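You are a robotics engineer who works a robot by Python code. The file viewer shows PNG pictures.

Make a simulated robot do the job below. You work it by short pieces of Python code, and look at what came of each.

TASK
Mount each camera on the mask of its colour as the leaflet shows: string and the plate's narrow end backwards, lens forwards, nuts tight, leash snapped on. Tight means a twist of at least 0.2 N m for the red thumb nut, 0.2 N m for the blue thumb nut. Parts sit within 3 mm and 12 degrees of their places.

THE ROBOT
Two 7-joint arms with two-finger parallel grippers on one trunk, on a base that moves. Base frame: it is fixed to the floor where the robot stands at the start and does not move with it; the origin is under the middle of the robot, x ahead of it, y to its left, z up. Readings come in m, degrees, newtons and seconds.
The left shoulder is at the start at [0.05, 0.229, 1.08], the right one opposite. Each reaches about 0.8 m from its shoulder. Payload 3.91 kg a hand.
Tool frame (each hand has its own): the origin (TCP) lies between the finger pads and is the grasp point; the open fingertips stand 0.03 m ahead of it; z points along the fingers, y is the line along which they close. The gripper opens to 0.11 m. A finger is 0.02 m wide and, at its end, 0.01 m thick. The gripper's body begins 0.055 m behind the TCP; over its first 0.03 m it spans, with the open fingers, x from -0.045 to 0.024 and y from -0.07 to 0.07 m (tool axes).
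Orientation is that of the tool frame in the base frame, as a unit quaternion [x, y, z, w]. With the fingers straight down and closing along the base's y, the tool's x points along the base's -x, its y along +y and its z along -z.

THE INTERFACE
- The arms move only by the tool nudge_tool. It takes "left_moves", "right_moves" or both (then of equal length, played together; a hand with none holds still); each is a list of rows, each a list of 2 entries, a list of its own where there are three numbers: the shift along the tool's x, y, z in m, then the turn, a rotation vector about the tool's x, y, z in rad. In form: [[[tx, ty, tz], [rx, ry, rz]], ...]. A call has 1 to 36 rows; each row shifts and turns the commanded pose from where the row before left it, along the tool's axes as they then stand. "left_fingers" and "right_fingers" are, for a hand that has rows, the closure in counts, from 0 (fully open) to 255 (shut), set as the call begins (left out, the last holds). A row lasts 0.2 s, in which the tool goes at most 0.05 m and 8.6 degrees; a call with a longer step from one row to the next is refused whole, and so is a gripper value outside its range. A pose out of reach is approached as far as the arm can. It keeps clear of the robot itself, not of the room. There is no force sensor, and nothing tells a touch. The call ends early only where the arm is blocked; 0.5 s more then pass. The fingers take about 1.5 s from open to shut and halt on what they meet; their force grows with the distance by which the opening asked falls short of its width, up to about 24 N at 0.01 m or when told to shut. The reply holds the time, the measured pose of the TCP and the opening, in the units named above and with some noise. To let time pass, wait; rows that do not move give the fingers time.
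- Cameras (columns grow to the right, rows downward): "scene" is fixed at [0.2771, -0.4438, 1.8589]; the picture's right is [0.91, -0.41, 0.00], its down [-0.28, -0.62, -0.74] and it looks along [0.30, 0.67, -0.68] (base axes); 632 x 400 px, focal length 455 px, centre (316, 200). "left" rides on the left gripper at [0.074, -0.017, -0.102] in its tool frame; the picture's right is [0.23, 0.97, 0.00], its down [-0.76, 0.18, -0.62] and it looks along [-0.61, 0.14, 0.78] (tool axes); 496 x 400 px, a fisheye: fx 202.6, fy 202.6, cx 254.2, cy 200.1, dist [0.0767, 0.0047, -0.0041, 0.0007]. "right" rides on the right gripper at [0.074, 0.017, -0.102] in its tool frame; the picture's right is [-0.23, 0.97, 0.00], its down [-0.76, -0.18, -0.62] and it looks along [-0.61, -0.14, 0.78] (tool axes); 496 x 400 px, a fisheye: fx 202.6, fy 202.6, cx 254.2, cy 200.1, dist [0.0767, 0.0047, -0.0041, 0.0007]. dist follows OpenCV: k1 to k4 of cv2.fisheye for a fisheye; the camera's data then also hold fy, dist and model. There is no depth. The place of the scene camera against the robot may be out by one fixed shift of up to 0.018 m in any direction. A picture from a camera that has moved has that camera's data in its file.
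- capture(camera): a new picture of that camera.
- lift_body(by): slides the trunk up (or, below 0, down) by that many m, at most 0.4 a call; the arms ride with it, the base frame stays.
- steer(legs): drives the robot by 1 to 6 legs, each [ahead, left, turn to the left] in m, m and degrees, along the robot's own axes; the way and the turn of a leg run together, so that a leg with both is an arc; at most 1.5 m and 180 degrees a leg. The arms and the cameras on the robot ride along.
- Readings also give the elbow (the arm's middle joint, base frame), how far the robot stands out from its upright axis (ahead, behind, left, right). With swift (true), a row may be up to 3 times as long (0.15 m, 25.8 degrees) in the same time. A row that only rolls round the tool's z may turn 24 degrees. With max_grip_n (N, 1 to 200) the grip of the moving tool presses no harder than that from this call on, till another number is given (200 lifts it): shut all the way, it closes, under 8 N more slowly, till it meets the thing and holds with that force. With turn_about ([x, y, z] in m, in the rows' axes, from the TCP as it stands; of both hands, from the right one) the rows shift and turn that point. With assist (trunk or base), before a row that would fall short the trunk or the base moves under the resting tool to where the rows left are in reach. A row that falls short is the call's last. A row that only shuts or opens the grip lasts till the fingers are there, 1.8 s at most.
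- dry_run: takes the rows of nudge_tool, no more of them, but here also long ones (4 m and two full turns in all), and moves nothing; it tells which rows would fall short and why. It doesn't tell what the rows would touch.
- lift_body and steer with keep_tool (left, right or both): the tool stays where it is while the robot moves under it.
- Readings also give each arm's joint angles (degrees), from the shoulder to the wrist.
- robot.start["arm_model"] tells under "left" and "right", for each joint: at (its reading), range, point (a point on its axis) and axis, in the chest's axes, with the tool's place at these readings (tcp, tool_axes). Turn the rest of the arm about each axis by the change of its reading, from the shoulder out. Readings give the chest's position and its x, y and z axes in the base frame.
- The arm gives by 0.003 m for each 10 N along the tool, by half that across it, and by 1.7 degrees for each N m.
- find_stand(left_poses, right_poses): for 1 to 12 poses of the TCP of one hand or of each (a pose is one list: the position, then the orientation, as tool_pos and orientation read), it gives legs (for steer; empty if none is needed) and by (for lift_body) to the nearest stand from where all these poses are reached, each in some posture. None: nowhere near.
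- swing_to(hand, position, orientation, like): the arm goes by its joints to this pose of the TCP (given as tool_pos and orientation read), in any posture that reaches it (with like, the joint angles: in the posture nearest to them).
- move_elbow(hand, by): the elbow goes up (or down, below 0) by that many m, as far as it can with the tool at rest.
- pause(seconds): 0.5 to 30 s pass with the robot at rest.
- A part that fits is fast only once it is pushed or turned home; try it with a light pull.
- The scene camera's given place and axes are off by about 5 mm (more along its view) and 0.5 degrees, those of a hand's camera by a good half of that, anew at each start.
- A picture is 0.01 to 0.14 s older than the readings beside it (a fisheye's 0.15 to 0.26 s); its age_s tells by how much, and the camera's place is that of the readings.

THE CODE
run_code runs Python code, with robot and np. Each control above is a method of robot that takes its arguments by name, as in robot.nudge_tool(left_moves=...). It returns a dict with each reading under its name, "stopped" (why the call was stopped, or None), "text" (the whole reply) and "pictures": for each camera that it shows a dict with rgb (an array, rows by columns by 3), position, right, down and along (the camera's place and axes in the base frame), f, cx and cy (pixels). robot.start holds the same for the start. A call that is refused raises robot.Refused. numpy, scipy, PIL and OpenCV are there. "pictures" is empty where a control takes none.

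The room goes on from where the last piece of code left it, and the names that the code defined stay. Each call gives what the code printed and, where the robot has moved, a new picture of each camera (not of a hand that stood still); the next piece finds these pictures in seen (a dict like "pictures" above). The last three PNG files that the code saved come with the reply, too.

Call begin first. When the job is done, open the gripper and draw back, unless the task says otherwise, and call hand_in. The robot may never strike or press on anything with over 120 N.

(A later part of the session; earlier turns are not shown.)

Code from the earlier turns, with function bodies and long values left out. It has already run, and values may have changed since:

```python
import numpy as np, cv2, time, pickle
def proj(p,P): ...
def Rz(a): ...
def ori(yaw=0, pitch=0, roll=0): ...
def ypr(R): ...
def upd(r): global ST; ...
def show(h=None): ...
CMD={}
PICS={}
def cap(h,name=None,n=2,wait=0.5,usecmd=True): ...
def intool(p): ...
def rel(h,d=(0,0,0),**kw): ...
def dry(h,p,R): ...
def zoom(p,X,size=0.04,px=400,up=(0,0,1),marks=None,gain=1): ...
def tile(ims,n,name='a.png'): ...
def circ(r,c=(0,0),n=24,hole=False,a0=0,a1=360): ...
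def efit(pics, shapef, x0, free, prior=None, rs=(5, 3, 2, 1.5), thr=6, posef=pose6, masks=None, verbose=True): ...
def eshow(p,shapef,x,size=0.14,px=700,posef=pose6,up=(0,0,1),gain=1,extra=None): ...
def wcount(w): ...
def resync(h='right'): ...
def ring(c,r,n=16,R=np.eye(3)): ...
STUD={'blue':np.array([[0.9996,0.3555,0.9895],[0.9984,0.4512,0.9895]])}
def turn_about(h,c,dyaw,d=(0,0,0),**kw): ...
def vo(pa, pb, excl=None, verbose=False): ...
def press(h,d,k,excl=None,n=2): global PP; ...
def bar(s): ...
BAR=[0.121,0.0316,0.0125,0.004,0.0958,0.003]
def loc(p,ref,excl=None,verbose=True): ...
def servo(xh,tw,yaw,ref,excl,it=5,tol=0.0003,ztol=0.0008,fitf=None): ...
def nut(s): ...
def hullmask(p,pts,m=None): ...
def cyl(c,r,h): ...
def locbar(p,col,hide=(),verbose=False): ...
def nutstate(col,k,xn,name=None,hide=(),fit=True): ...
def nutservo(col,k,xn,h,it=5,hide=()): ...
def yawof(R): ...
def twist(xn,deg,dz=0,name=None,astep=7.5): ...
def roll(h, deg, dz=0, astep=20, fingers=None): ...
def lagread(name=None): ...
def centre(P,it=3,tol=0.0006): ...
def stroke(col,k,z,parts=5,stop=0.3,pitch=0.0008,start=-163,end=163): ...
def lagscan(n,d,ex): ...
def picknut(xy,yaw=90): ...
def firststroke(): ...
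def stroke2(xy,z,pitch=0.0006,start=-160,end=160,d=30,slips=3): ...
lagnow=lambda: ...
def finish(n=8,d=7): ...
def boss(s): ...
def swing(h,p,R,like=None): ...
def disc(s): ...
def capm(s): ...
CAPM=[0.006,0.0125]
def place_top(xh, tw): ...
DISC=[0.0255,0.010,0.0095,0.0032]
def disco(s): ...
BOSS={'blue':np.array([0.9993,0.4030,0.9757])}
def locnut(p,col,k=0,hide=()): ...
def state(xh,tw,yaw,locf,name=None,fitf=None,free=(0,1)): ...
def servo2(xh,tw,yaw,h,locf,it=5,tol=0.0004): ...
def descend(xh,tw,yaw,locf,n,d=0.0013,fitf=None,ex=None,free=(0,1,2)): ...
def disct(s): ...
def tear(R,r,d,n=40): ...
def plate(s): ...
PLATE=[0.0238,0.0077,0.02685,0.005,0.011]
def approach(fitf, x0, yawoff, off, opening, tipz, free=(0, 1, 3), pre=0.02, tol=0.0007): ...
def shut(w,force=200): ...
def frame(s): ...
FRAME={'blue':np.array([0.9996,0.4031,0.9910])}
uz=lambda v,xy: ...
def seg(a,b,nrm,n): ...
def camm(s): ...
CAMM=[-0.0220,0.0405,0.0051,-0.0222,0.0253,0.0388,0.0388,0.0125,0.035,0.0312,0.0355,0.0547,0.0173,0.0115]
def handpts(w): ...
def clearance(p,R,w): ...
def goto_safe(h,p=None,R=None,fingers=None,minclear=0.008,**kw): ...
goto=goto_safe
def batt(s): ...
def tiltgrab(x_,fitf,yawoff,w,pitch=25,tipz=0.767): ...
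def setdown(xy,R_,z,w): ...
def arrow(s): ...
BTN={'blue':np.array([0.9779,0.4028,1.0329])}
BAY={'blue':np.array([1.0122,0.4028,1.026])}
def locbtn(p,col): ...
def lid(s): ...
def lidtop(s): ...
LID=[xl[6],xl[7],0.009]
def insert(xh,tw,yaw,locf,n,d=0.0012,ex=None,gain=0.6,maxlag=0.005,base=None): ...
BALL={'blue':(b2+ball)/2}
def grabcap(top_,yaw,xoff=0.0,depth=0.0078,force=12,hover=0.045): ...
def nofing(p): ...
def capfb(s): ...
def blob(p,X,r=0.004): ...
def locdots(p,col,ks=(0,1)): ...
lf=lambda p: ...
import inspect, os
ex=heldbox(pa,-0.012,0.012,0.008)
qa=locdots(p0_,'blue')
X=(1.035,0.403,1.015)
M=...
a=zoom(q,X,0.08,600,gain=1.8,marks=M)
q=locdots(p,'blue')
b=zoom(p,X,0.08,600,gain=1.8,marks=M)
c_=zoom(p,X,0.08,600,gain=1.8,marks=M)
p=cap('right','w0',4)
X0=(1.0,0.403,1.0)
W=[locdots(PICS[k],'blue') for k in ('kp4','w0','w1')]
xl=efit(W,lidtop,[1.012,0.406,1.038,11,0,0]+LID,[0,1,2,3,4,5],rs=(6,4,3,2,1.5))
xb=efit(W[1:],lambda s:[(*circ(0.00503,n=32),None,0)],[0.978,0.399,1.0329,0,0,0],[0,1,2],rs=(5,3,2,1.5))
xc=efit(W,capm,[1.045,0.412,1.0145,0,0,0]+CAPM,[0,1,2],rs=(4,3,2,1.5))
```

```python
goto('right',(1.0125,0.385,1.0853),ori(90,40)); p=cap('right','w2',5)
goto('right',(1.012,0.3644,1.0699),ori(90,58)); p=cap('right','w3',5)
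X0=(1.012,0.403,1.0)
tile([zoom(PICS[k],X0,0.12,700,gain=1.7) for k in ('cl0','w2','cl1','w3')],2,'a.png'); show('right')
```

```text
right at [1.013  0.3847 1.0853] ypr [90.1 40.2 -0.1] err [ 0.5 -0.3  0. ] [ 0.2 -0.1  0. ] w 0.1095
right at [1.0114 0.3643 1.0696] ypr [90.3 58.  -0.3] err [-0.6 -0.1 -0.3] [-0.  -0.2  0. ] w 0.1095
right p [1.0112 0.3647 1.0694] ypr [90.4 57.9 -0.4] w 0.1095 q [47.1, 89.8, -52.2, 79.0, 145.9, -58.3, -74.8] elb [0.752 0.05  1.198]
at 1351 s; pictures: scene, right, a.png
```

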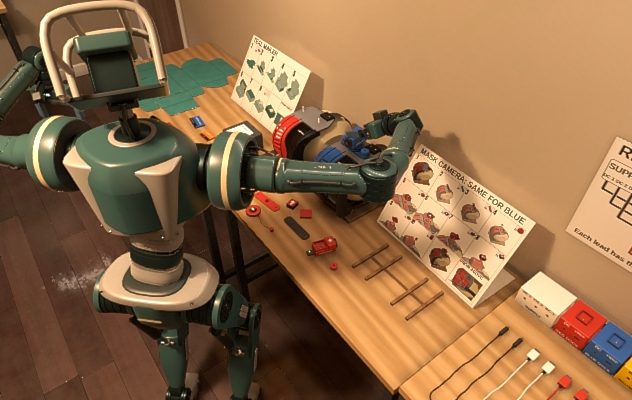

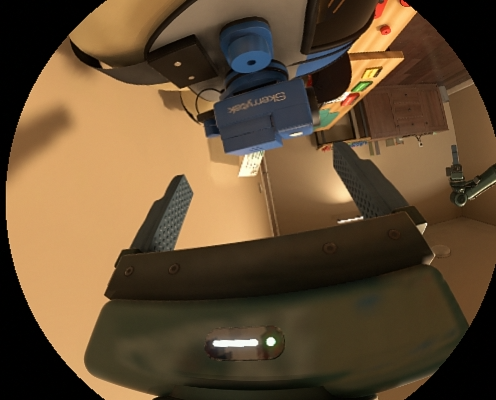

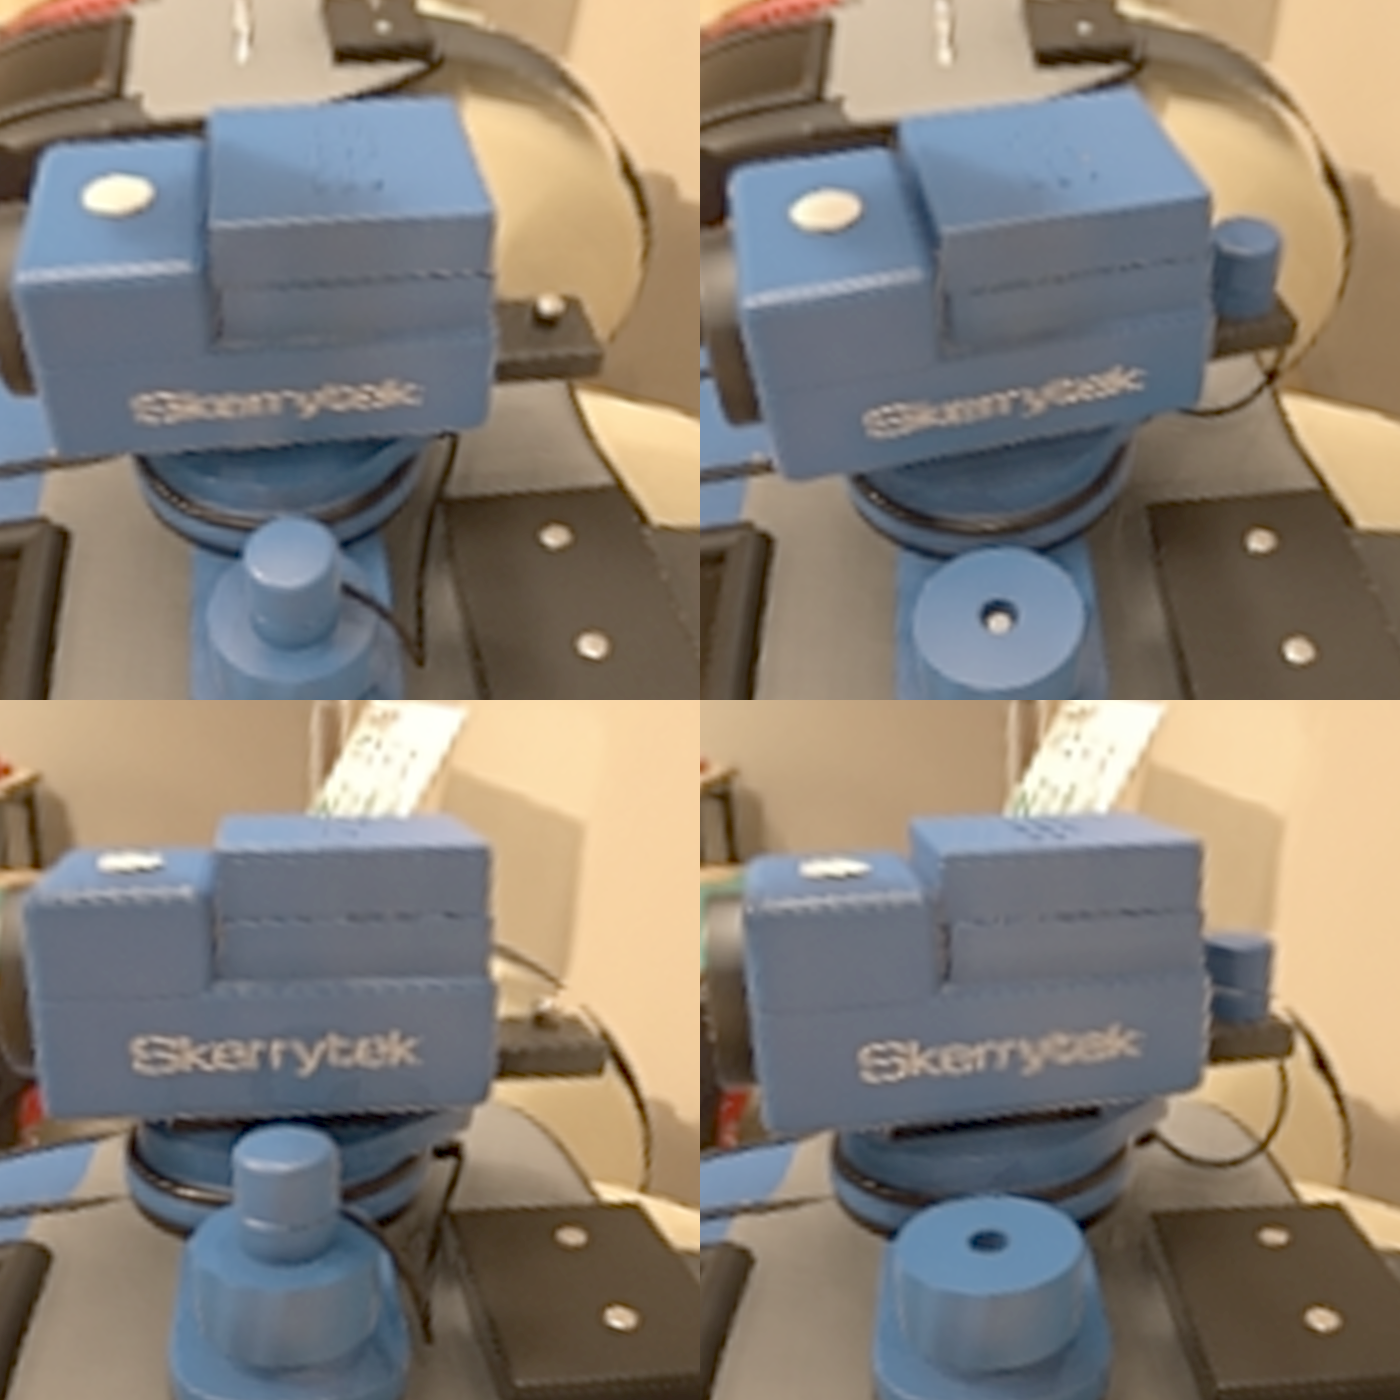

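```python
goto('right',(1.0125,0.385,1.095),ori(90,40)); goto('right',(1.0,0.403,1.10),ori(90,0)); goto('right',(1.0,0.403,1.10),ori(189,0),fingers=wcount(0.058)); resync()
goto('right',(0.9996,0.403,1.07),step=0.01); 
p=cap('right',None,3,usecmd=False); q=locdots(p,'blue'); print(q['tool'][0],p['tool'][0])
goto('right',(0.9996,0.403,1.034),step=0.008)
p=cap('right','w4',3,usecmd=False); q=locdots(p,'blue'); print(q['tool'][0],p['tool'][0])
xl=efit([q],lidtop,[1.012,0.405,1.038,9,0,0]+LID,[0,1,3],rs=(3,2,1.5))
tile([eshow(q,lidtop,xl,0.14,800,gain=1.5)],1)
```

```text
right at [1.0123 0.3848 1.0952] ypr [90.1 39.8  0.1] err [-0.2 -0.2  0.2] [-0.2  0.1  0.2] w 0.1095
right at [0.9991 0.4027 1.0995] ypr [90.   0.1 -0.3] err [-0.9 -0.3 -0.5] [ 0.1 -0.3  0. ] w 0.1095
right at [0.9992 0.4027 1.099 ] ypr [-170.5   -0.3    0.2] err [-0.8 -0.3 -1. ] [-0.1 -0.3  0.5] w 0.0577
right at [1.0006 0.4029 1.0695] ypr [-170.9   -0.2    0.3] err [ 1.  -0.1 -0.5] [-0.1 -0.  -0.1] w 0.0577
[0.9997 0.4019 1.0691] [1.0004 0.4031 1.0691]
right at [0.9994 0.4024 1.0347] ypr [-170.9   -0.2    0.3] err [-0.2 -0.6  0.7] [-0.1 -0.  -0.1] w 0.0577
[0.9997 0.4026 1.0344] [1.0002 0.4025 1.0344]
efit [1.0111 0.4053 1.038 ] [8.97 0.   0.  ] [40.4  35.63  9.  ] n [31] med px 0.38
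at 1361 s; pictures: scene, right, a.png
```

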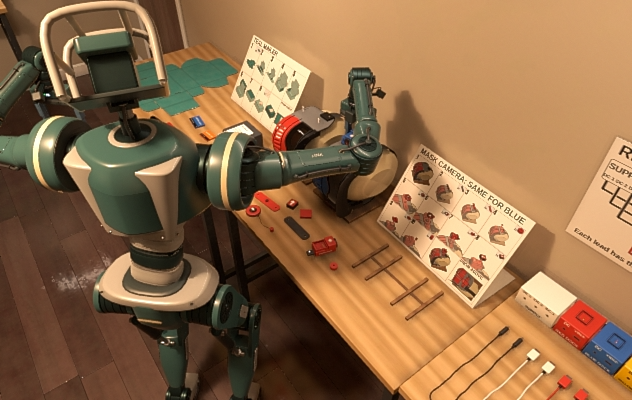

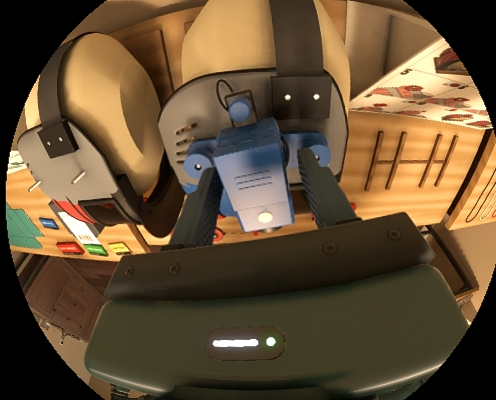

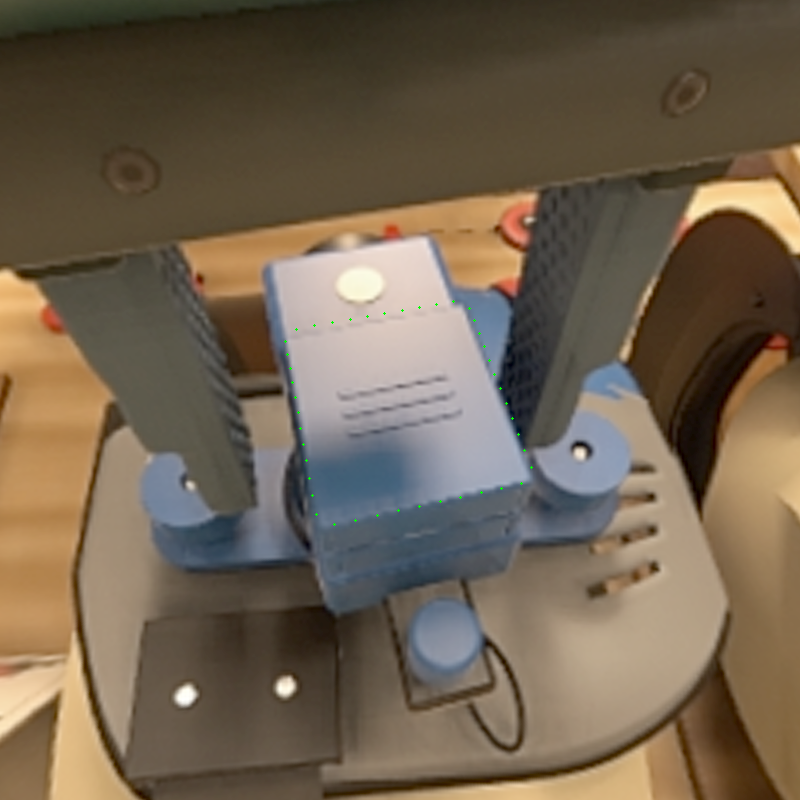

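```python
shut(0.039)
def camyaw(col,name=None):
    p=cap('right',name,3,usecmd=False); q=locdots(p,col)
    x_=efit([q],lidtop,[*(FRAME[col][:2]+(Rz(ypr(q['tool'][1])[0]-180)@[0.0118,0,0])[:2]),1.037,ypr(q['tool'][1])[0]%360-180,0,0]+LID,[0,1,3],rs=(4,3,2,1.5))
    print('tool yaw %.1f'%ypr(q['tool'][1])[0],'tcp',q['tool'][0],'cmd',CMD['right'][0],'w',p['w']); return q,x_
ims=[]
q,x_=camyaw('blue')
for i in range(3):
    turn_about('right',CMD['right'][0],-3,quiet=True,n=3); q,x_=camyaw('blue'); ims.append(eshow(q,lidtop,x_,0.12,600,gain=1.5))
tile(ims,3)
```

```text
opening 0.0398
efit [1.0107 0.4051 1.037 ] [9.52 0.   0.  ] [40.4  35.63  9.  ] n [23] med px 0.43
tool yaw -170.9 tcp [0.9997 0.4025 1.0344] cmd [0.9996 0.403  1.034 ] w 0.0398
efit [1.0109 0.4043 1.037 ] [6.07 0.   0.  ] [40.4  35.63  9.  ] n [22] med px 0.33
tool yaw -173.9 tcp [0.9998 0.4026 1.0345] cmd [0.9996 0.403  1.034 ] w 0.0398
efit [1.0113 0.4017 1.037 ] [3.68 0.   0.  ] [40.4  35.63  9.  ] n [20] med px 0.28
tool yaw -177.1 tcp [0.9998 0.4025 1.0343] cmd [0.9996 0.403  1.034 ] w 0.0398
efit [1.0105 0.4016 1.037 ] [0.33 0.   0.  ] [40.4  35.63  9.  ] n [15] med px 0.39
tool yaw -180.0 tcp [0.9993 0.4029 1.0346] cmd [0.9996 0.403  1.034 ] w 0.0398
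at 1370 s; pictures: scene, right, a.png
```

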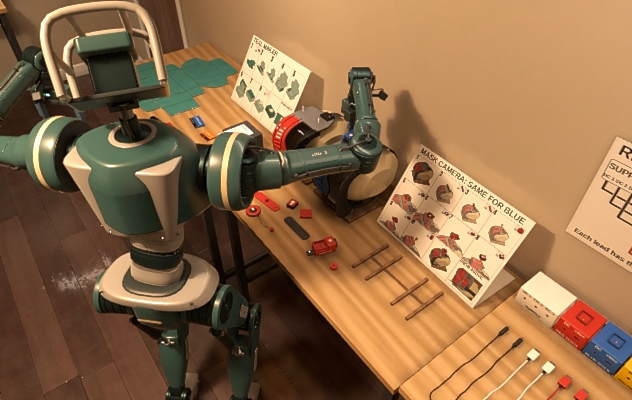

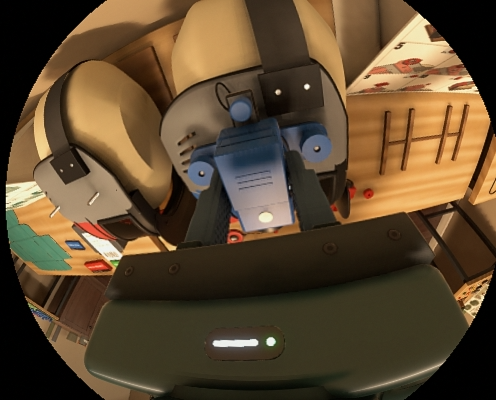

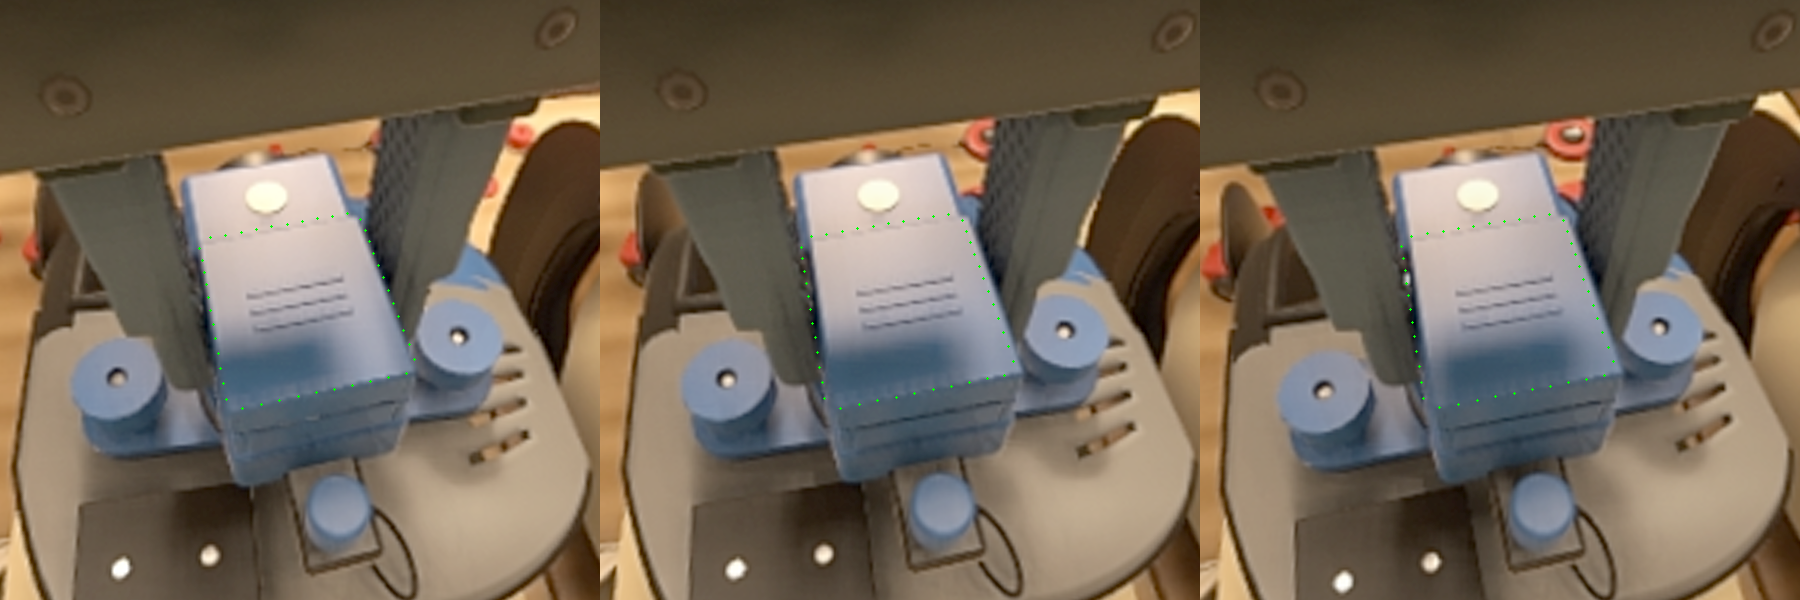

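```python
ex=proj(q,np.array([[x,y,z] for x in (0.955,1.07) for y in (0.375,0.431) for z in (0.98,1.04)]))
pb=press('right',(0,0,0.001),4,ex)
tile([zoom(locdots(pb,'blue'),(1.01,0.403,1.01),0.12,600,gain=1.5)],1)
```

```text
step 0 moved mm [ 0.14 -0.04  1.46] turn [ 0.01  0.01 -0.01] total [ 0.14 -0.04  1.46] read [1.0002 0.403  1.0362] read-cmd [ 0.6 -0.   1.2] w 0.0398
step 1 moved mm [0.14 0.01 1.31] turn [ 0.01  0.04 -0.01] total [ 0.28 -0.03  2.76] read [1.0001 0.4036 1.0376] read-cmd [0.5 0.6 1.6] w 0.0398
step 2 moved mm [-0.01 -0.02 -0.09] turn [-0.01  0.01  0.  ] total [ 0.27 -0.05  2.67] read [1.0001 0.4036 1.0375] read-cmd [0.5 0.6 0.5] w 0.0398
step 3 moved mm [-0.29 -0.84  0.81] turn [-0.    0.04 -0.01] total [-0.02 -0.9   3.49] read [1.     0.4029 1.0384] read-cmd [ 0.4 -0.1  0.4] w 0.0398
at 1375 s; pictures: scene, right, a.png
```

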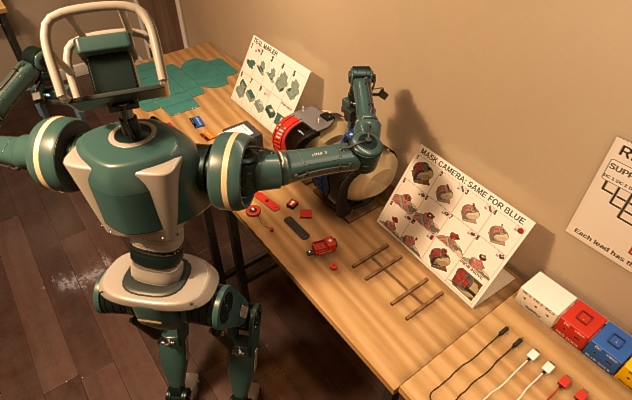

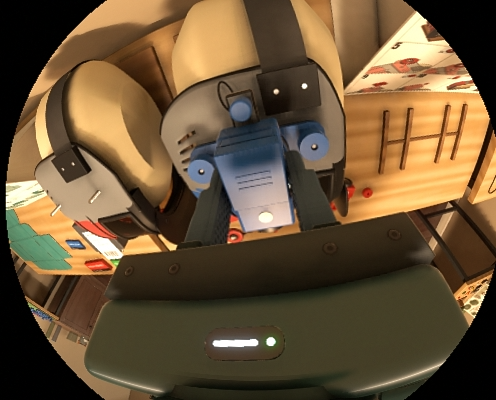

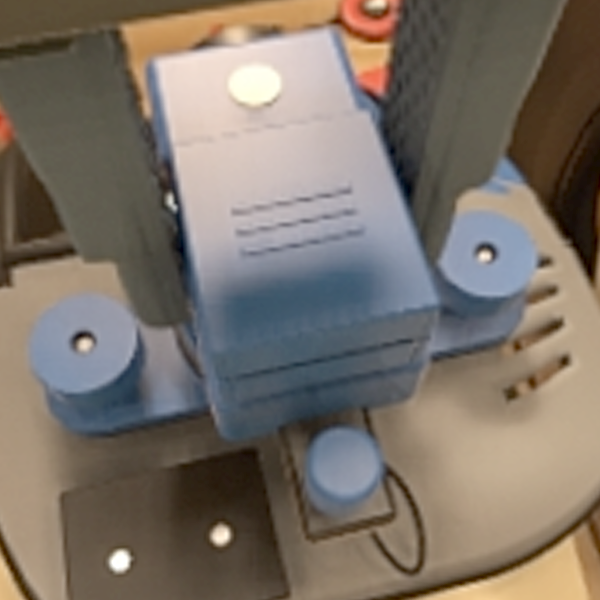

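```python
q0=locdots(cap('right',None,3,usecmd=False),'blue'); print(q0['tool'][0])
rel('right',(0,0.0004,-0.002),n=2,quiet=True); q1=locdots(cap('right',None,3,usecmd=False),'blue'); print(q1['tool'][0])
pb=press('right',(0,0,-0.0012),7,ex)
print(locdots(pb,'blue')['tool'][0])
```

```text
[0.9993 0.4022 1.0385]
[1.     0.4029 1.0381]
step 0 moved mm [-0.22  0.22 -1.93] turn [-0.    0.02  0.  ] total [-0.22  0.22 -1.93] read [1.0011 0.4039 1.0358] read-cmd [1.5 0.5 1. ] w 0.0398
step 1 moved mm [-0.73 -0.15 -1.37] turn [ 0.   -0.    0.02] total [-0.95  0.07 -3.3 ] read [0.9999 0.4035 1.0342] read-cmd [0.3 0.1 0.6] w 0.0398
step 2 moved mm [-0.04 -0.07 -0.55] turn [ 0.03 -0.16 -0.02] total [-0.99 -0.   -3.85] read [0.9999 0.4033 1.0336] read-cmd [ 0.3 -0.1  1.2] w 0.0398
step 3 moved mm [-0.01  0.01 -0.01] turn [ 0.03 -0.05 -0.  ] total [-0.99  0.01 -3.87] read [0.9999 0.4036 1.0337] read-cmd [0.3 0.2 2.5] w 0.0398
step 4 moved mm [-0.06  0.02 -0.01] turn [ 0.02 -0.07 -0.  ] total [-1.05  0.03 -3.88] read [0.9998 0.4036 1.0337] read-cmd [0.2 0.2 3.7] w 0.0398
step 5 moved mm [-0.04  0.01 -0.02] turn [ 0.03 -0.05 -0.  ] total [-1.09  0.04 -3.9 ] read [0.9998 0.4036 1.0337] read-cmd [0.2 0.2 4.9] w 0.0398
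step 6 moved mm [ 0.07 -0.04  0.01] turn [0.07 0.07 0.04] total [-1.03 -0.01 -3.89] read [0.9999 0.4035 1.0337] read-cmd [0.3 0.1 6.1] w 0.0398
[0.9989 0.4027 1.0337]
at 1386 s; pictures: scene, right
```

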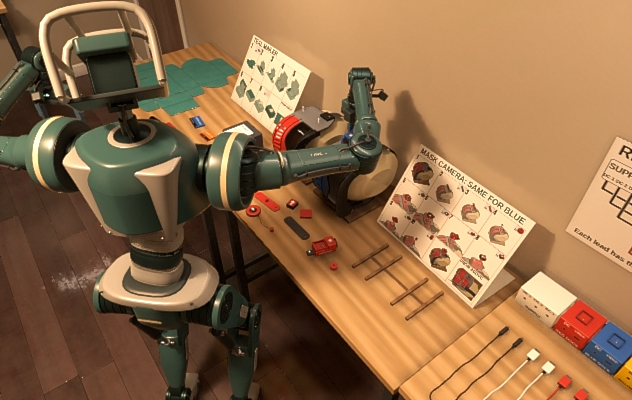

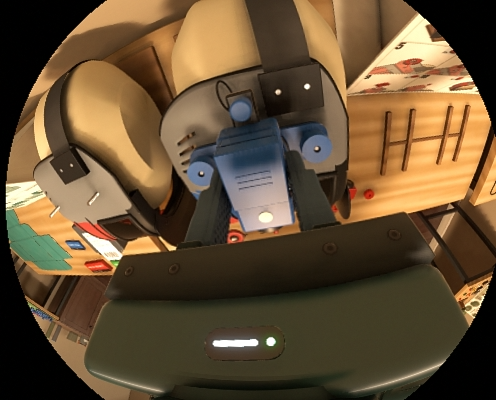

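```python
pb=press('right',(0,0,0.002),3,ex)
pb=press('right',(0,0,0.001),3,ex)
```

```text
step 0 moved mm [-0.04  0.09 -0.02] turn [-0.09 -0.02 -0.04] total [-0.04  0.09 -0.02] read [0.9999 0.4036 1.0337] read-cmd [0.3 0.2 4.1] w 0.0398
step 1 moved mm [ 0.09  0.02 -0.  ] turn [-0.02  0.12  0.01] total [ 0.05  0.11 -0.03] read [0.9999 0.4037 1.0337] read-cmd [0.3 0.3 2.1] w 0.0398
step 2 moved mm [0.17 0.28 0.02] turn [-0.03  0.03  0.02] total [ 0.22  0.39 -0.  ] read [0.9991 0.4041 1.0337] read-cmd [-0.5  0.7  0.1] w 0.0398
step 0 moved mm [-0.01 -0.1   0.33] turn [-0.05  0.12 -0.02] total [-0.01 -0.1   0.33] read [0.9991 0.404  1.0341] read-cmd [-0.5  0.6 -0.5] w 0.0398
step 1 moved mm [0.06 0.03 0.02] turn [ 0.01 -0.02  0.  ] total [ 0.04 -0.07  0.35] read [0.9991 0.404  1.0341] read-cmd [-0.5  0.6 -1.5] w 0.0398
step 2 moved mm [ 0.17 -0.09  1.51] turn [ 0.01  0.02 -0.01] total [ 0.22 -0.16  1.86] read [1.0001 0.4037 1.0368] read-cmd [0.5 0.3 0.2] w 0.0398
at 1393 s; pictures: scene
```

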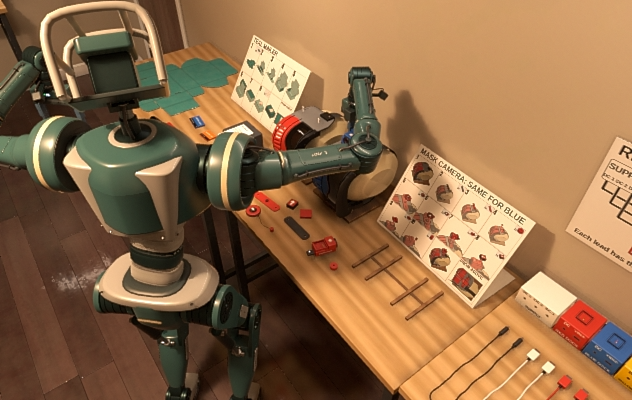

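```python
pb=press('right',(0,0,0.001),3,ex)
pu=cap('right','w6',8,usecmd=False)
rel('right',(0,0,-0.007),step=0.002,quiet=True); pd_=cap('right','w5',8,usecmd=False); print(pd_['tool'][0],CMD['right'][0])
ims=[]
for p in (pd_,pu):
    t=intool(p); ims.append(zoom(t,(0.008,0,0.05),0.09,750,up=(0,0,-1),gain=1.8))
tile(ims,2)
```

```text
step 0 moved mm [ 0.27 -0.18  0.61] turn [ 0.    0.03 -0.02] total [ 0.27 -0.18  0.61] read [1.     0.4025 1.037 ] read-cmd [ 0.4 -0.9 -0.6] w 0.0398
step 1 moved mm [0.28 0.01 0.81] turn [ 0.02  0.04 -0.  ] total [ 0.56 -0.17  1.41] read [1.0001 0.4038 1.037 ] read-cmd [ 0.5  0.4 -1.6] w 0.0398
step 2 moved mm [ 0.32 -0.02  0.7 ] turn [ 0.01  0.05 -0.  ] total [ 0.88 -0.19  2.11] read [1.0011 0.4035 1.0374] read-cmd [ 1.5  0.1 -2.2] w 0.0398
[1.0005 0.4016 1.0341] [0.9996 0.4034 1.0326]
at 1399 s; pictures: scene, a.png
```

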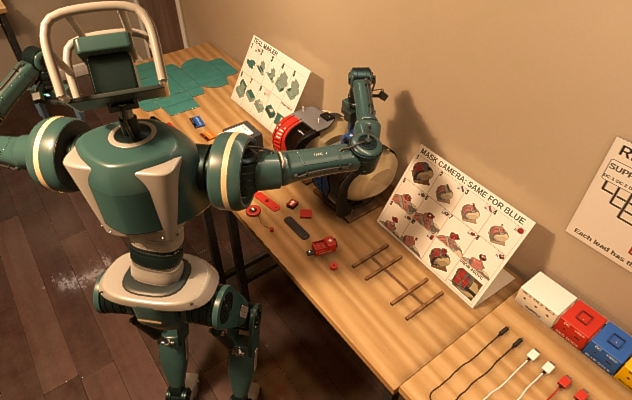

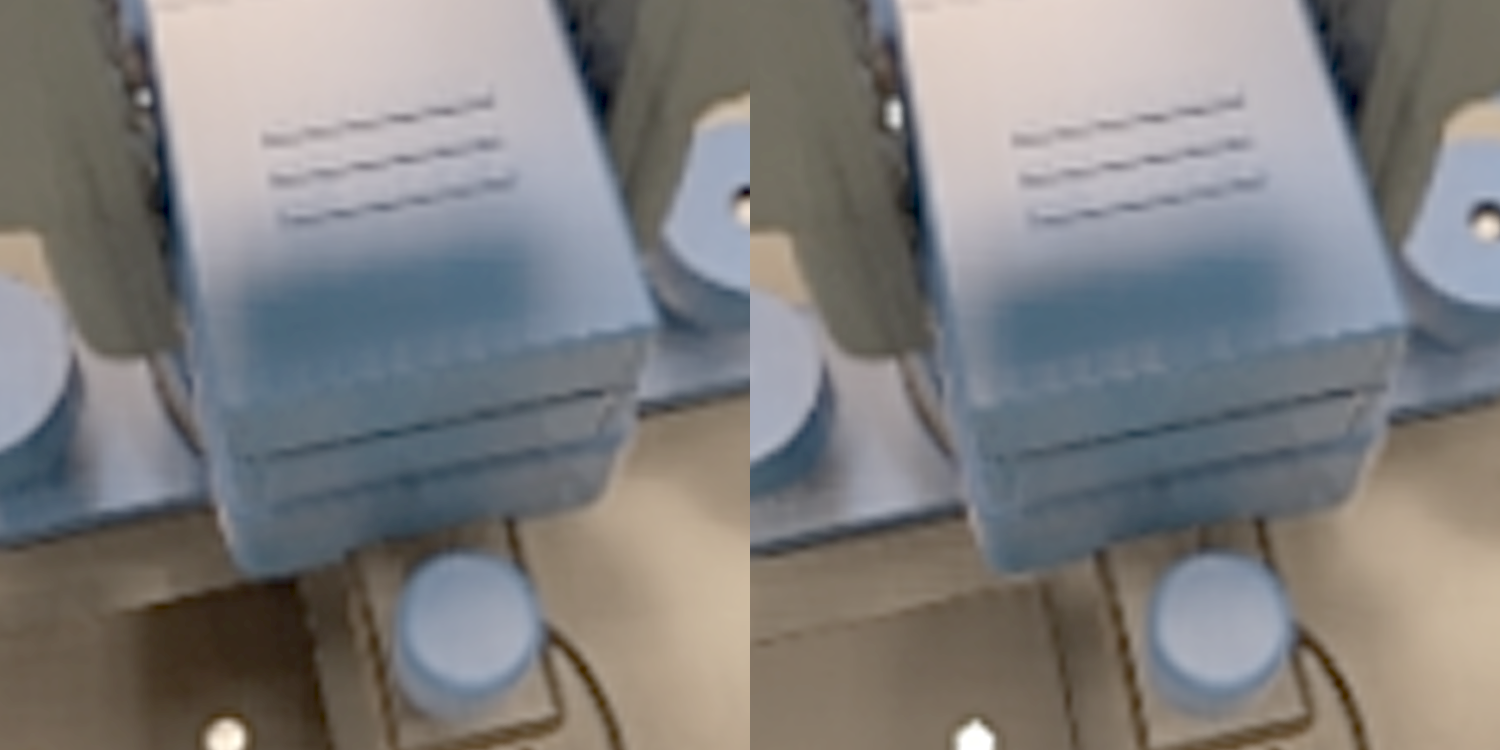

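```python
def track(steps,ex,ref=None,n=3):
    ref=ref or cap('right',None,4,usecmd=False); c0=CMD['right'][0].copy()
    for d in steps:
        rel('right',(0,0,d) if np.isscalar(d) else d,n=2,quiet=True,tol=0.02); p=cap('right',None,n,usecmd=False); dp,da=vo(ref,p,ex)
        print('cmd',((CMD['right'][0]-c0)*1000).round(1),'moved',(dp*1000).round(2),'turn',da.round(2),'read-cmd',((p['tool'][0]-CMD['right'][0])*1000).round(1),'w',p['w'])
    return ref,p
print(locdots(pd_,'blue')['tool'][0])
ref,p=track([-0.002]*4+[0.003,0.003,0.002]+[0.001]*5,ex)
```

```text
[0.9997 0.4022 1.0341]
cmd [ 0.  0. -2.] moved [-0.05  0.02 -0.04] turn [ 0.01 -0.06 -0.01] read-cmd [ 0.9 -1.8  3.5] w 0.0398
cmd [ 0.  0. -4.] moved [-0.3   0.11 -0.05] turn [-0.01 -0.3  -0.09] read-cmd [-0.7 -0.7  6. ] w 0.0398
cmd [ 0.  0. -6.] moved [-0.38  0.15 -0.09] turn [ 0.05 -0.32 -0.1 ] read-cmd [-0.8 -0.6  8. ] w 0.0398
cmd [ 0.  0. -8.] moved [-0.38  0.15 -0.08] turn [ 0.13 -0.23 -0.09] read-cmd [-0.8 -0.7  9.9] w 0.0398
cmd [ 0.  0. -5.] moved [-0.32  0.24 -0.08] turn [ 0.08 -0.15 -0.06] read-cmd [-0.1 -1.4  6.5] w 0.0398
cmd [ 0.  0. -2.] moved [-0.15  0.44 -0.04] turn [-0.11  0.07 -0.06] read-cmd [ 0.6 -0.3  4.1] w 0.0398
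cmd [ 0.  0. -0.] moved [-0.15  0.41 -0.03] turn [-0.04  0.01 -0.02] read-cmd [ 0.5 -0.3  2.1] w 0.0398
cmd [0. 0. 1.] moved [-0.11  0.42 -0.04] turn [-0.04  0.05  0.  ] read-cmd [ 0.5 -0.3  1.1] w 0.0398
cmd [0. 0. 2.] moved [0.05 0.28 0.26] turn [-0.1   0.19  0.01] read-cmd [ 0.7 -0.3  0.6] w 0.0398
cmd [0. 0. 3.] moved [0.22 0.41 0.93] turn [-0.08  0.15  0.01] read-cmd [-0.4 -0.5 -1. ] w 0.0398
cmd [0. 0. 4.] moved [0.3  0.57 2.5 ] turn [-0.08  0.11  0.01] read-cmd [ 0.9  0.9 -0.5] w 0.0398
cmd [0. 0. 5.] moved [0.33 0.53 2.86] turn [-0.08  0.16  0.01] read-cmd [ 0.9  0.8 -1.2] w 0.0398
at 1413 s; pictures: scene
```

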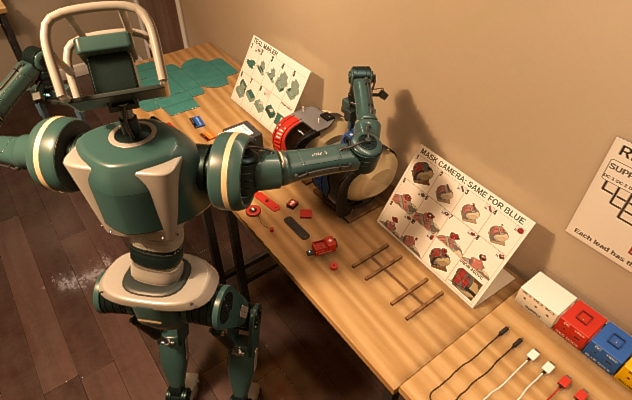

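```python
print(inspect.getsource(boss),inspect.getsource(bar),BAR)
rel('right',(0,0,0.012),step=0.003); p=cap('right','w7',4,usecmd=False); q=locdots(p,'blue'); print(q['tool'][0],ypr(q['tool'][1]))
ps=cap('scene',None,6)
tile([zoom(intool(p),(0.008,0,0.05),0.12,700,up=(0,0,-1),gain=1.8),zoom(ps,(1.0,0.403,1.0),0.25,700,gain=1.6)],2)
```

```text
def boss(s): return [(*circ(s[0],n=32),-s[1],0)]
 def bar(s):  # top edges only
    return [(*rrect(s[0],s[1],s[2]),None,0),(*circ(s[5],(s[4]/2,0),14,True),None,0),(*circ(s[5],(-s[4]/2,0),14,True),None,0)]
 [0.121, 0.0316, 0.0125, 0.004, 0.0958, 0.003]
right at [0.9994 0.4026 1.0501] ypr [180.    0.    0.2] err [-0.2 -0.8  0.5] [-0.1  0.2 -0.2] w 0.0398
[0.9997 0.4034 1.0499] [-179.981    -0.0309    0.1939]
at 1415 s; pictures: scene, right, a.png
```

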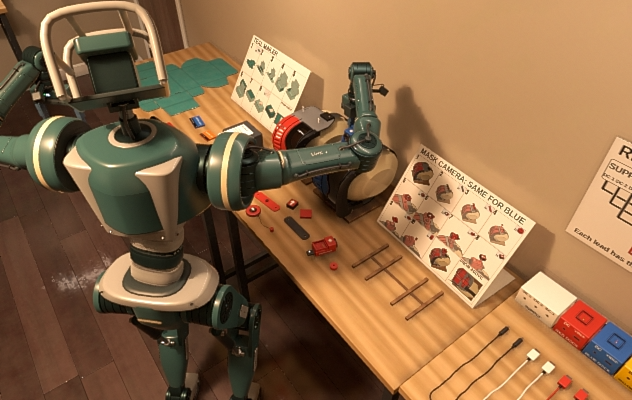

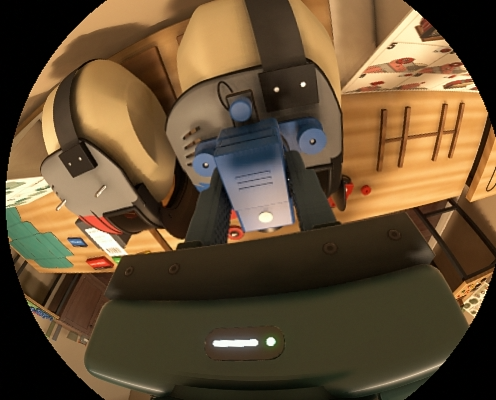

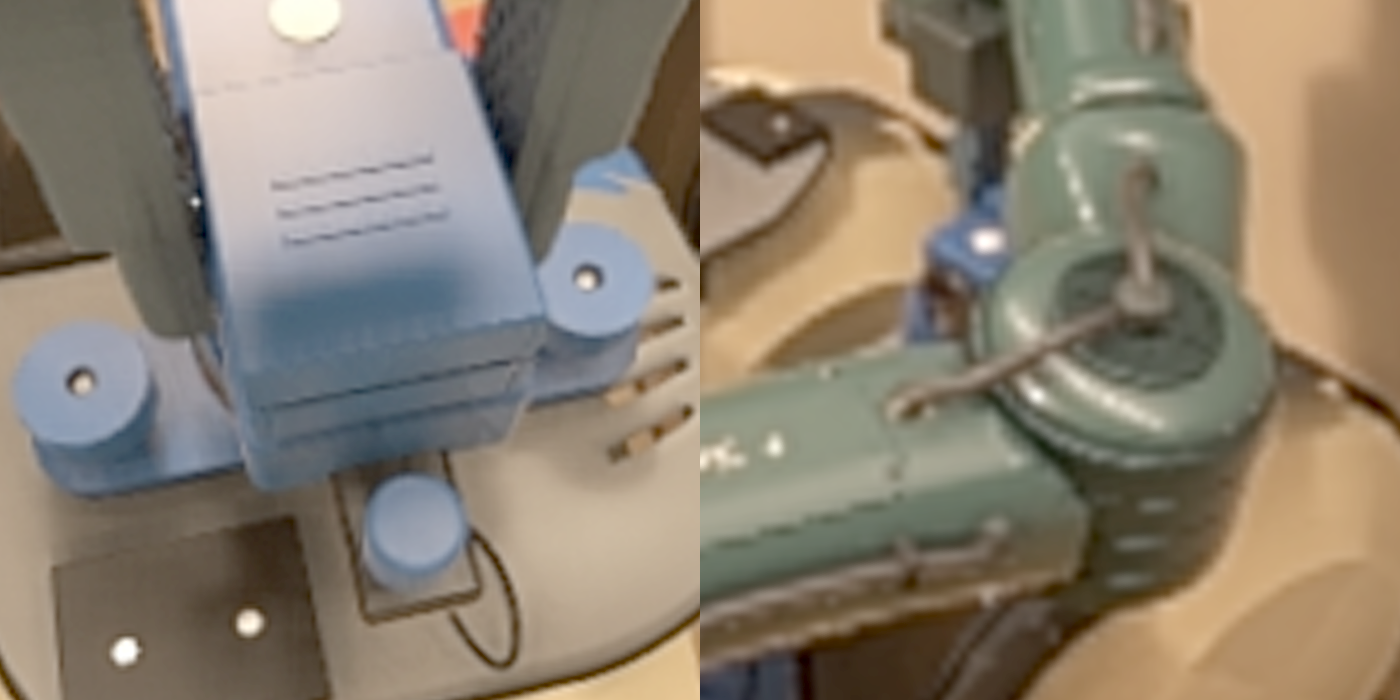

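```python
xh0=np.zeros(6); seat=np.array([0.9993,0.4027,1.0337]); lf=lambda p:locdots(p,'blue')
rel('right',(0,0,-0.006),step=0.003,quiet=True)
q=insert(xh0,seat,0,lf,15,d=0.0012,ex=ex,maxlag=0.0055,base=0.0003)
```

```text
part - seat mm [ 0.19  0.02 10.74] yaw 0.0 loc-cmd [-0.1 -0.7  0.8] w 0.0398 
part - seat mm [ 0.15 -0.43  8.91] yaw 0.0 loc-cmd [-0.1 -1.1  0.2] w 0.0398 
      moved [ 0.14 -0.38 -1.17] [-0.01 -0.02 -0.  ]
part - seat mm [-0.56  0.49  7.67] yaw 0.1 loc-cmd [-0.8 -0.5  0.2] w 0.0398 
      moved [-0.75  0.86 -1.62] [ 0.01 -0.01  0.01]
part - seat mm [ 0.54 -0.27  6.81] yaw 0.1 loc-cmd [-0.  -0.9  0.5] w 0.0398 
      moved [ 1.14 -0.69 -0.79] [ 0.01  0.05 -0.  ]
part - seat mm [-0.13  0.52  5.01] yaw -0.0 loc-cmd [-0.4 -0.3 -0.1] w 0.0398 
      moved [-0.72  0.71 -1.77] [ 0.01  0.02 -0.01]
part - seat mm [-0.55 -0.26  4.73] yaw 0.0 loc-cmd [-0.9 -0.8  0.8] w 0.0398 
      moved [-0.41 -0.81 -0.62] [-0.    0.   -0.01]
part - seat mm [ 0.86 -0.02  3.73] yaw 0.1 loc-cmd [ 0.2 -0.7  1. ] w 0.0398 
      moved [ 1.49  0.33 -0.9 ] [0.01 0.1  0.04]
part - seat mm [-0.33 -0.27  2.44] yaw 0.1 loc-cmd [-0.4 -1.   0.9] w 0.0398 
      moved [-1.05 -0.2  -1.12] [ 0.01 -0.05 -0.01]
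part - seat mm [0.   0.   1.87] yaw -0.0 loc-cmd [-0.3 -0.8  1.6] w 0.0398 
      moved [ 0.22  0.07 -1.15] [0.01 0.   0.02]
part - seat mm [-0.04 -0.12 -0.32] yaw 0.0 loc-cmd [-0.4 -1.   0.6] w 0.0398 
      moved [ 0.04  0.06 -1.  ] [-0.01 -0.07 -0.01]
part - seat mm [-0.55  0.18 -0.14] yaw 0.0 loc-cmd [-0.9 -0.7  2. ] w 0.0398 
      moved [-0.41  0.4  -0.05] [ 0.03 -0.08  0.  ]
part - seat mm [-0.51  0.13 -0.17] yaw 0.1 loc-cmd [-1.2 -0.6  3.1] w 0.0398 
      moved [ 0.07 -0.07  0.  ] [0.08 0.06 0.07]
part - seat mm [-0.58  0.18 -0.25] yaw 0.0 loc-cmd [-1.5 -0.5  4.2] w 0.0398 
      moved [-0.15  0.04 -0.05] [-0.03 -0.22 -0.04]
part - seat mm [-0.62  0.05 -0.23] yaw 0.1 loc-cmd [-1.9 -0.5  5.5] w 0.0398 
      moved [ 0.08 -0.02 -0.01] [0.08 0.1  0.05]
part - seat mm [-0.33  0.04  0.08] yaw 0.1 loc-cmd [-2.  -0.5  7. ] w 0.0398 
      moved [ 0.11 -0.04  0.05] [0.08 0.04 0.04]
resists
at 1434 s; pictures: scene, right
```

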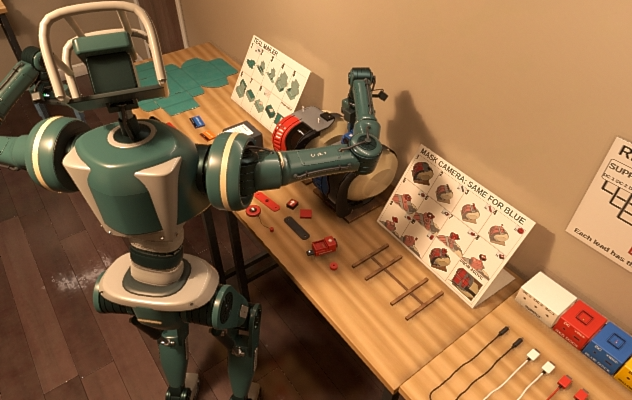

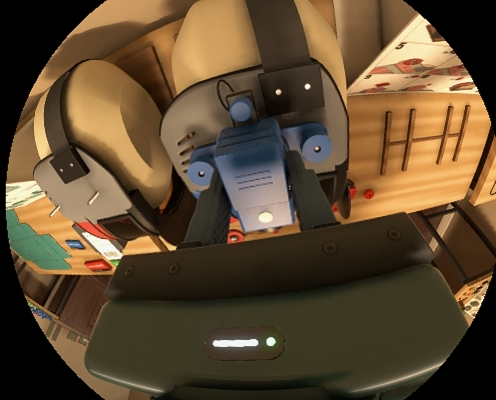

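```python
print(CMD['right'][0])
ref,p=track([(-0.0016,0,0.003),0.003,0.001,0.001,0.001,0.001],ex)
```

```text
[1.001  0.4032 1.0268]
cmd [-1.6  0.   3. ] moved [-0.08  0.12 -0.04] turn [-0.18 -0.11 -0.06] read-cmd [-0.2  0.6  3.6] w 0.0398
cmd [-1.6  0.   6. ] moved [-0.09  0.14  0.06] turn [-0.23 -0.05 -0.06] read-cmd [-0.1  0.5  1.6] w 0.0398
cmd [-1.6  0.   7. ] moved [ 0.05 -0.05  0.39] turn [-0.28  0.01 -0.1 ] read-cmd [0.1 0.4 1. ] w 0.0398
cmd [-1.6  0.   8. ] moved [ 0.24 -0.1   1.51] turn [-0.25  0.06 -0.1 ] read-cmd [0.3 0.2 0.6] w 0.0398
cmd [-1.6  0.   9. ] moved [ 0.15 -0.04  1.5 ] turn [-0.24  0.04 -0.09] read-cmd [ 0.3  0.2 -0.5] w 0.0398
cmd [-1.6  0.  10. ] moved [ 0.38 -0.04  2.93] turn [-0.24  0.03 -0.08] read-cmd [-0.1 -0.1  0.2] w 0.0398
at 1441 s; pictures: scene, right
```

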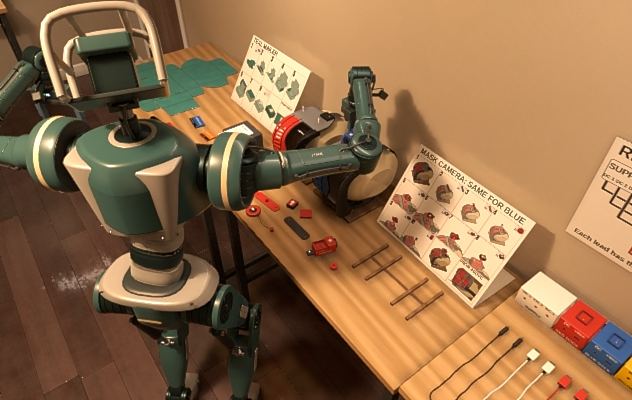

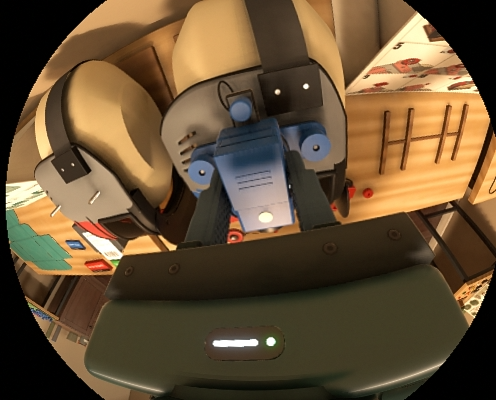

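```python
ref,p=track([-0.003,-0.003,-0.003],ex)
goto('right',fingers=wcount(0.056),hold=5,quiet=True,tol=0.02)
goto('right',(0.9996,0.403,1.036),ori(180,0),step=0.003)
def camfit(col,q):
    x_=efit([q],lambda s:[(*circ(0.00503,n=32),None,0)],[*BTN[col],0,0,0],[0,1],rs=(6,4,2.5,1.5),verbose=False)
    xc=efit([q],capm,[*BALL[col][:2],1.016,0,0,0]+CAPM,[0,1],rs=(7,4,2.5,1.5),verbose=False)
    d=xc[:2]-x_[:2]; print('button',x_[:3],'cap',xc[:3],'yaw %.1f'%np.degrees(np.arctan2(d[1],d[0])))
    return zoom(q,(*FRAME[col][:2]+[0.01,0],1.02),0.12,600,gain=1.5,marks=np.vstack([ring(x_[:3],0.005),ring(xc[:3],0.006)]))
a=camfit('blue',locdots(cap('right',None,3,usecmd=False),'blue'))
goto('right',None,ori(186,0),quiet=True); 
goto('right',fingers=255,hold=12,quiet=True,max_grip_n=2); print('w',ST['right_width'])
b=camfit('blue',locdots(cap('right',None,3,usecmd=False),'blue'))
tile([a,b],2)
```

```text
cmd [ 0.  0. -3.] moved [-0.38 -0.78 -2.27] turn [-0.01 -0.   -0.  ] read-cmd [-0.6 -0.7  0.9] w 0.0398
cmd [ 0.  0. -6.] moved [-0.41 -0.71 -2.95] turn [ 0.06 -0.11 -0.02] read-cmd [ 0.  -0.7  2.8] w 0.0398
cmd [ 0.  0. -9.] moved [-0.49 -0.74 -2.97] turn [ 0.13 -0.25 -0.02] read-cmd [-0.5 -0.7  6.2] w 0.0398
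right at [1.0008 0.4005 1.0362] ypr [180.   -0.   -0.2] err [ 1.2 -2.5  0.2] [ 0.2 -0.  -0. ] w 0.0558
button [0.9777 0.4021 1.0329] cap [1.0459 0.4018 1.016 ] yaw -0.2
w 0.0415
button [0.9771 0.4011 1.0329] cap [1.0462 0.4036 1.016 ] yaw 2.1
at 1453 s; pictures: scene, right, a.png
```

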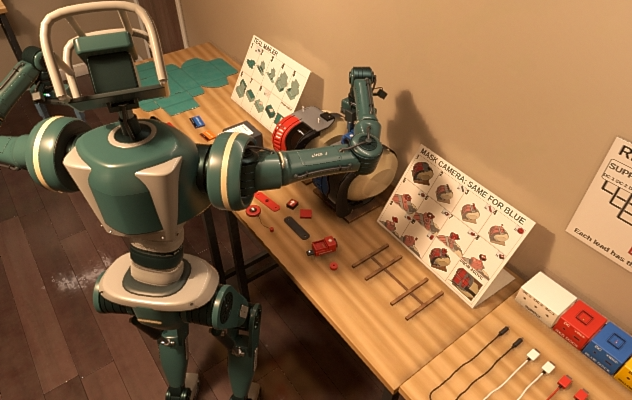

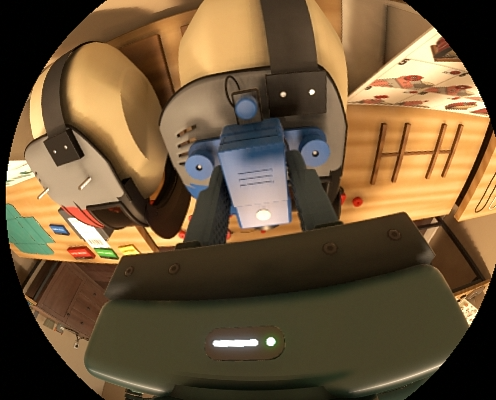

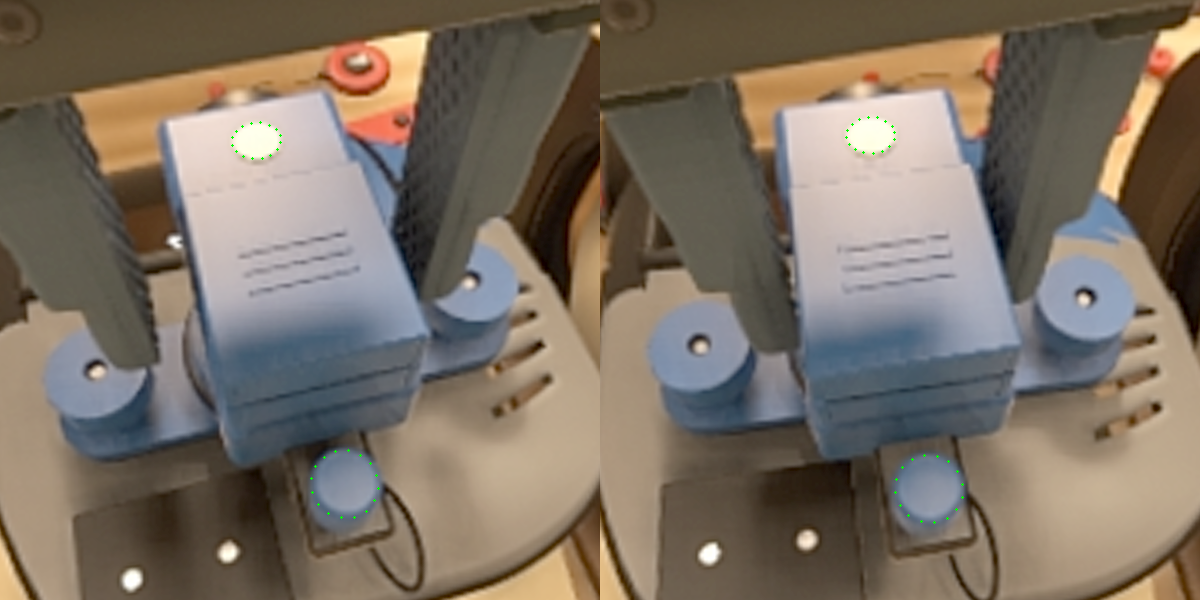

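```python
goto('right',None,ori(180,0),quiet=True,n=3); goto('right',fingers=255,hold=6,quiet=True,max_grip_n=7); print('w',ST['right_width'])
goto('right',fingers=wcount(0.056),hold=6,quiet=True)
a=camfit('blue',locdots(cap('right',None,3,usecmd=False),'blue'))
goto('right',(1.002,0.403,1.085),step=0.01); goto('right',fingers=255,hold=8,quiet=True,max_grip_n=20)
goto('right',(1.002,0.403,1.071),step=0.005); 
p=cap('right',None,3,usecmd=False); q=locdots(p,'blue'); print(q['tool'][0],p['w'])
tile([a,zoom(q,(1.005,0.403,1.03),0.12,600,gain=1.5)],2)
```

```text
w 0.0396
button [0.9771 0.4023 1.0329] cap [1.0461 0.4019 1.016 ] yaw -0.3
right at [1.0032 0.4022 1.0858] ypr [-179.9    0.1   -0.2] err [ 1.2 -0.8  0.8] [0.2 0.1 0.1] w 0.0557
right at [1.0032 0.4017 1.0723] ypr [-179.9    0.1   -0.1] err [ 1.2 -1.3  1.3] [0.1 0.1 0.1] w 0.0
[1.0023 0.4015 1.0721] 0.0
at 1464 s; pictures: scene, right, a.png
```

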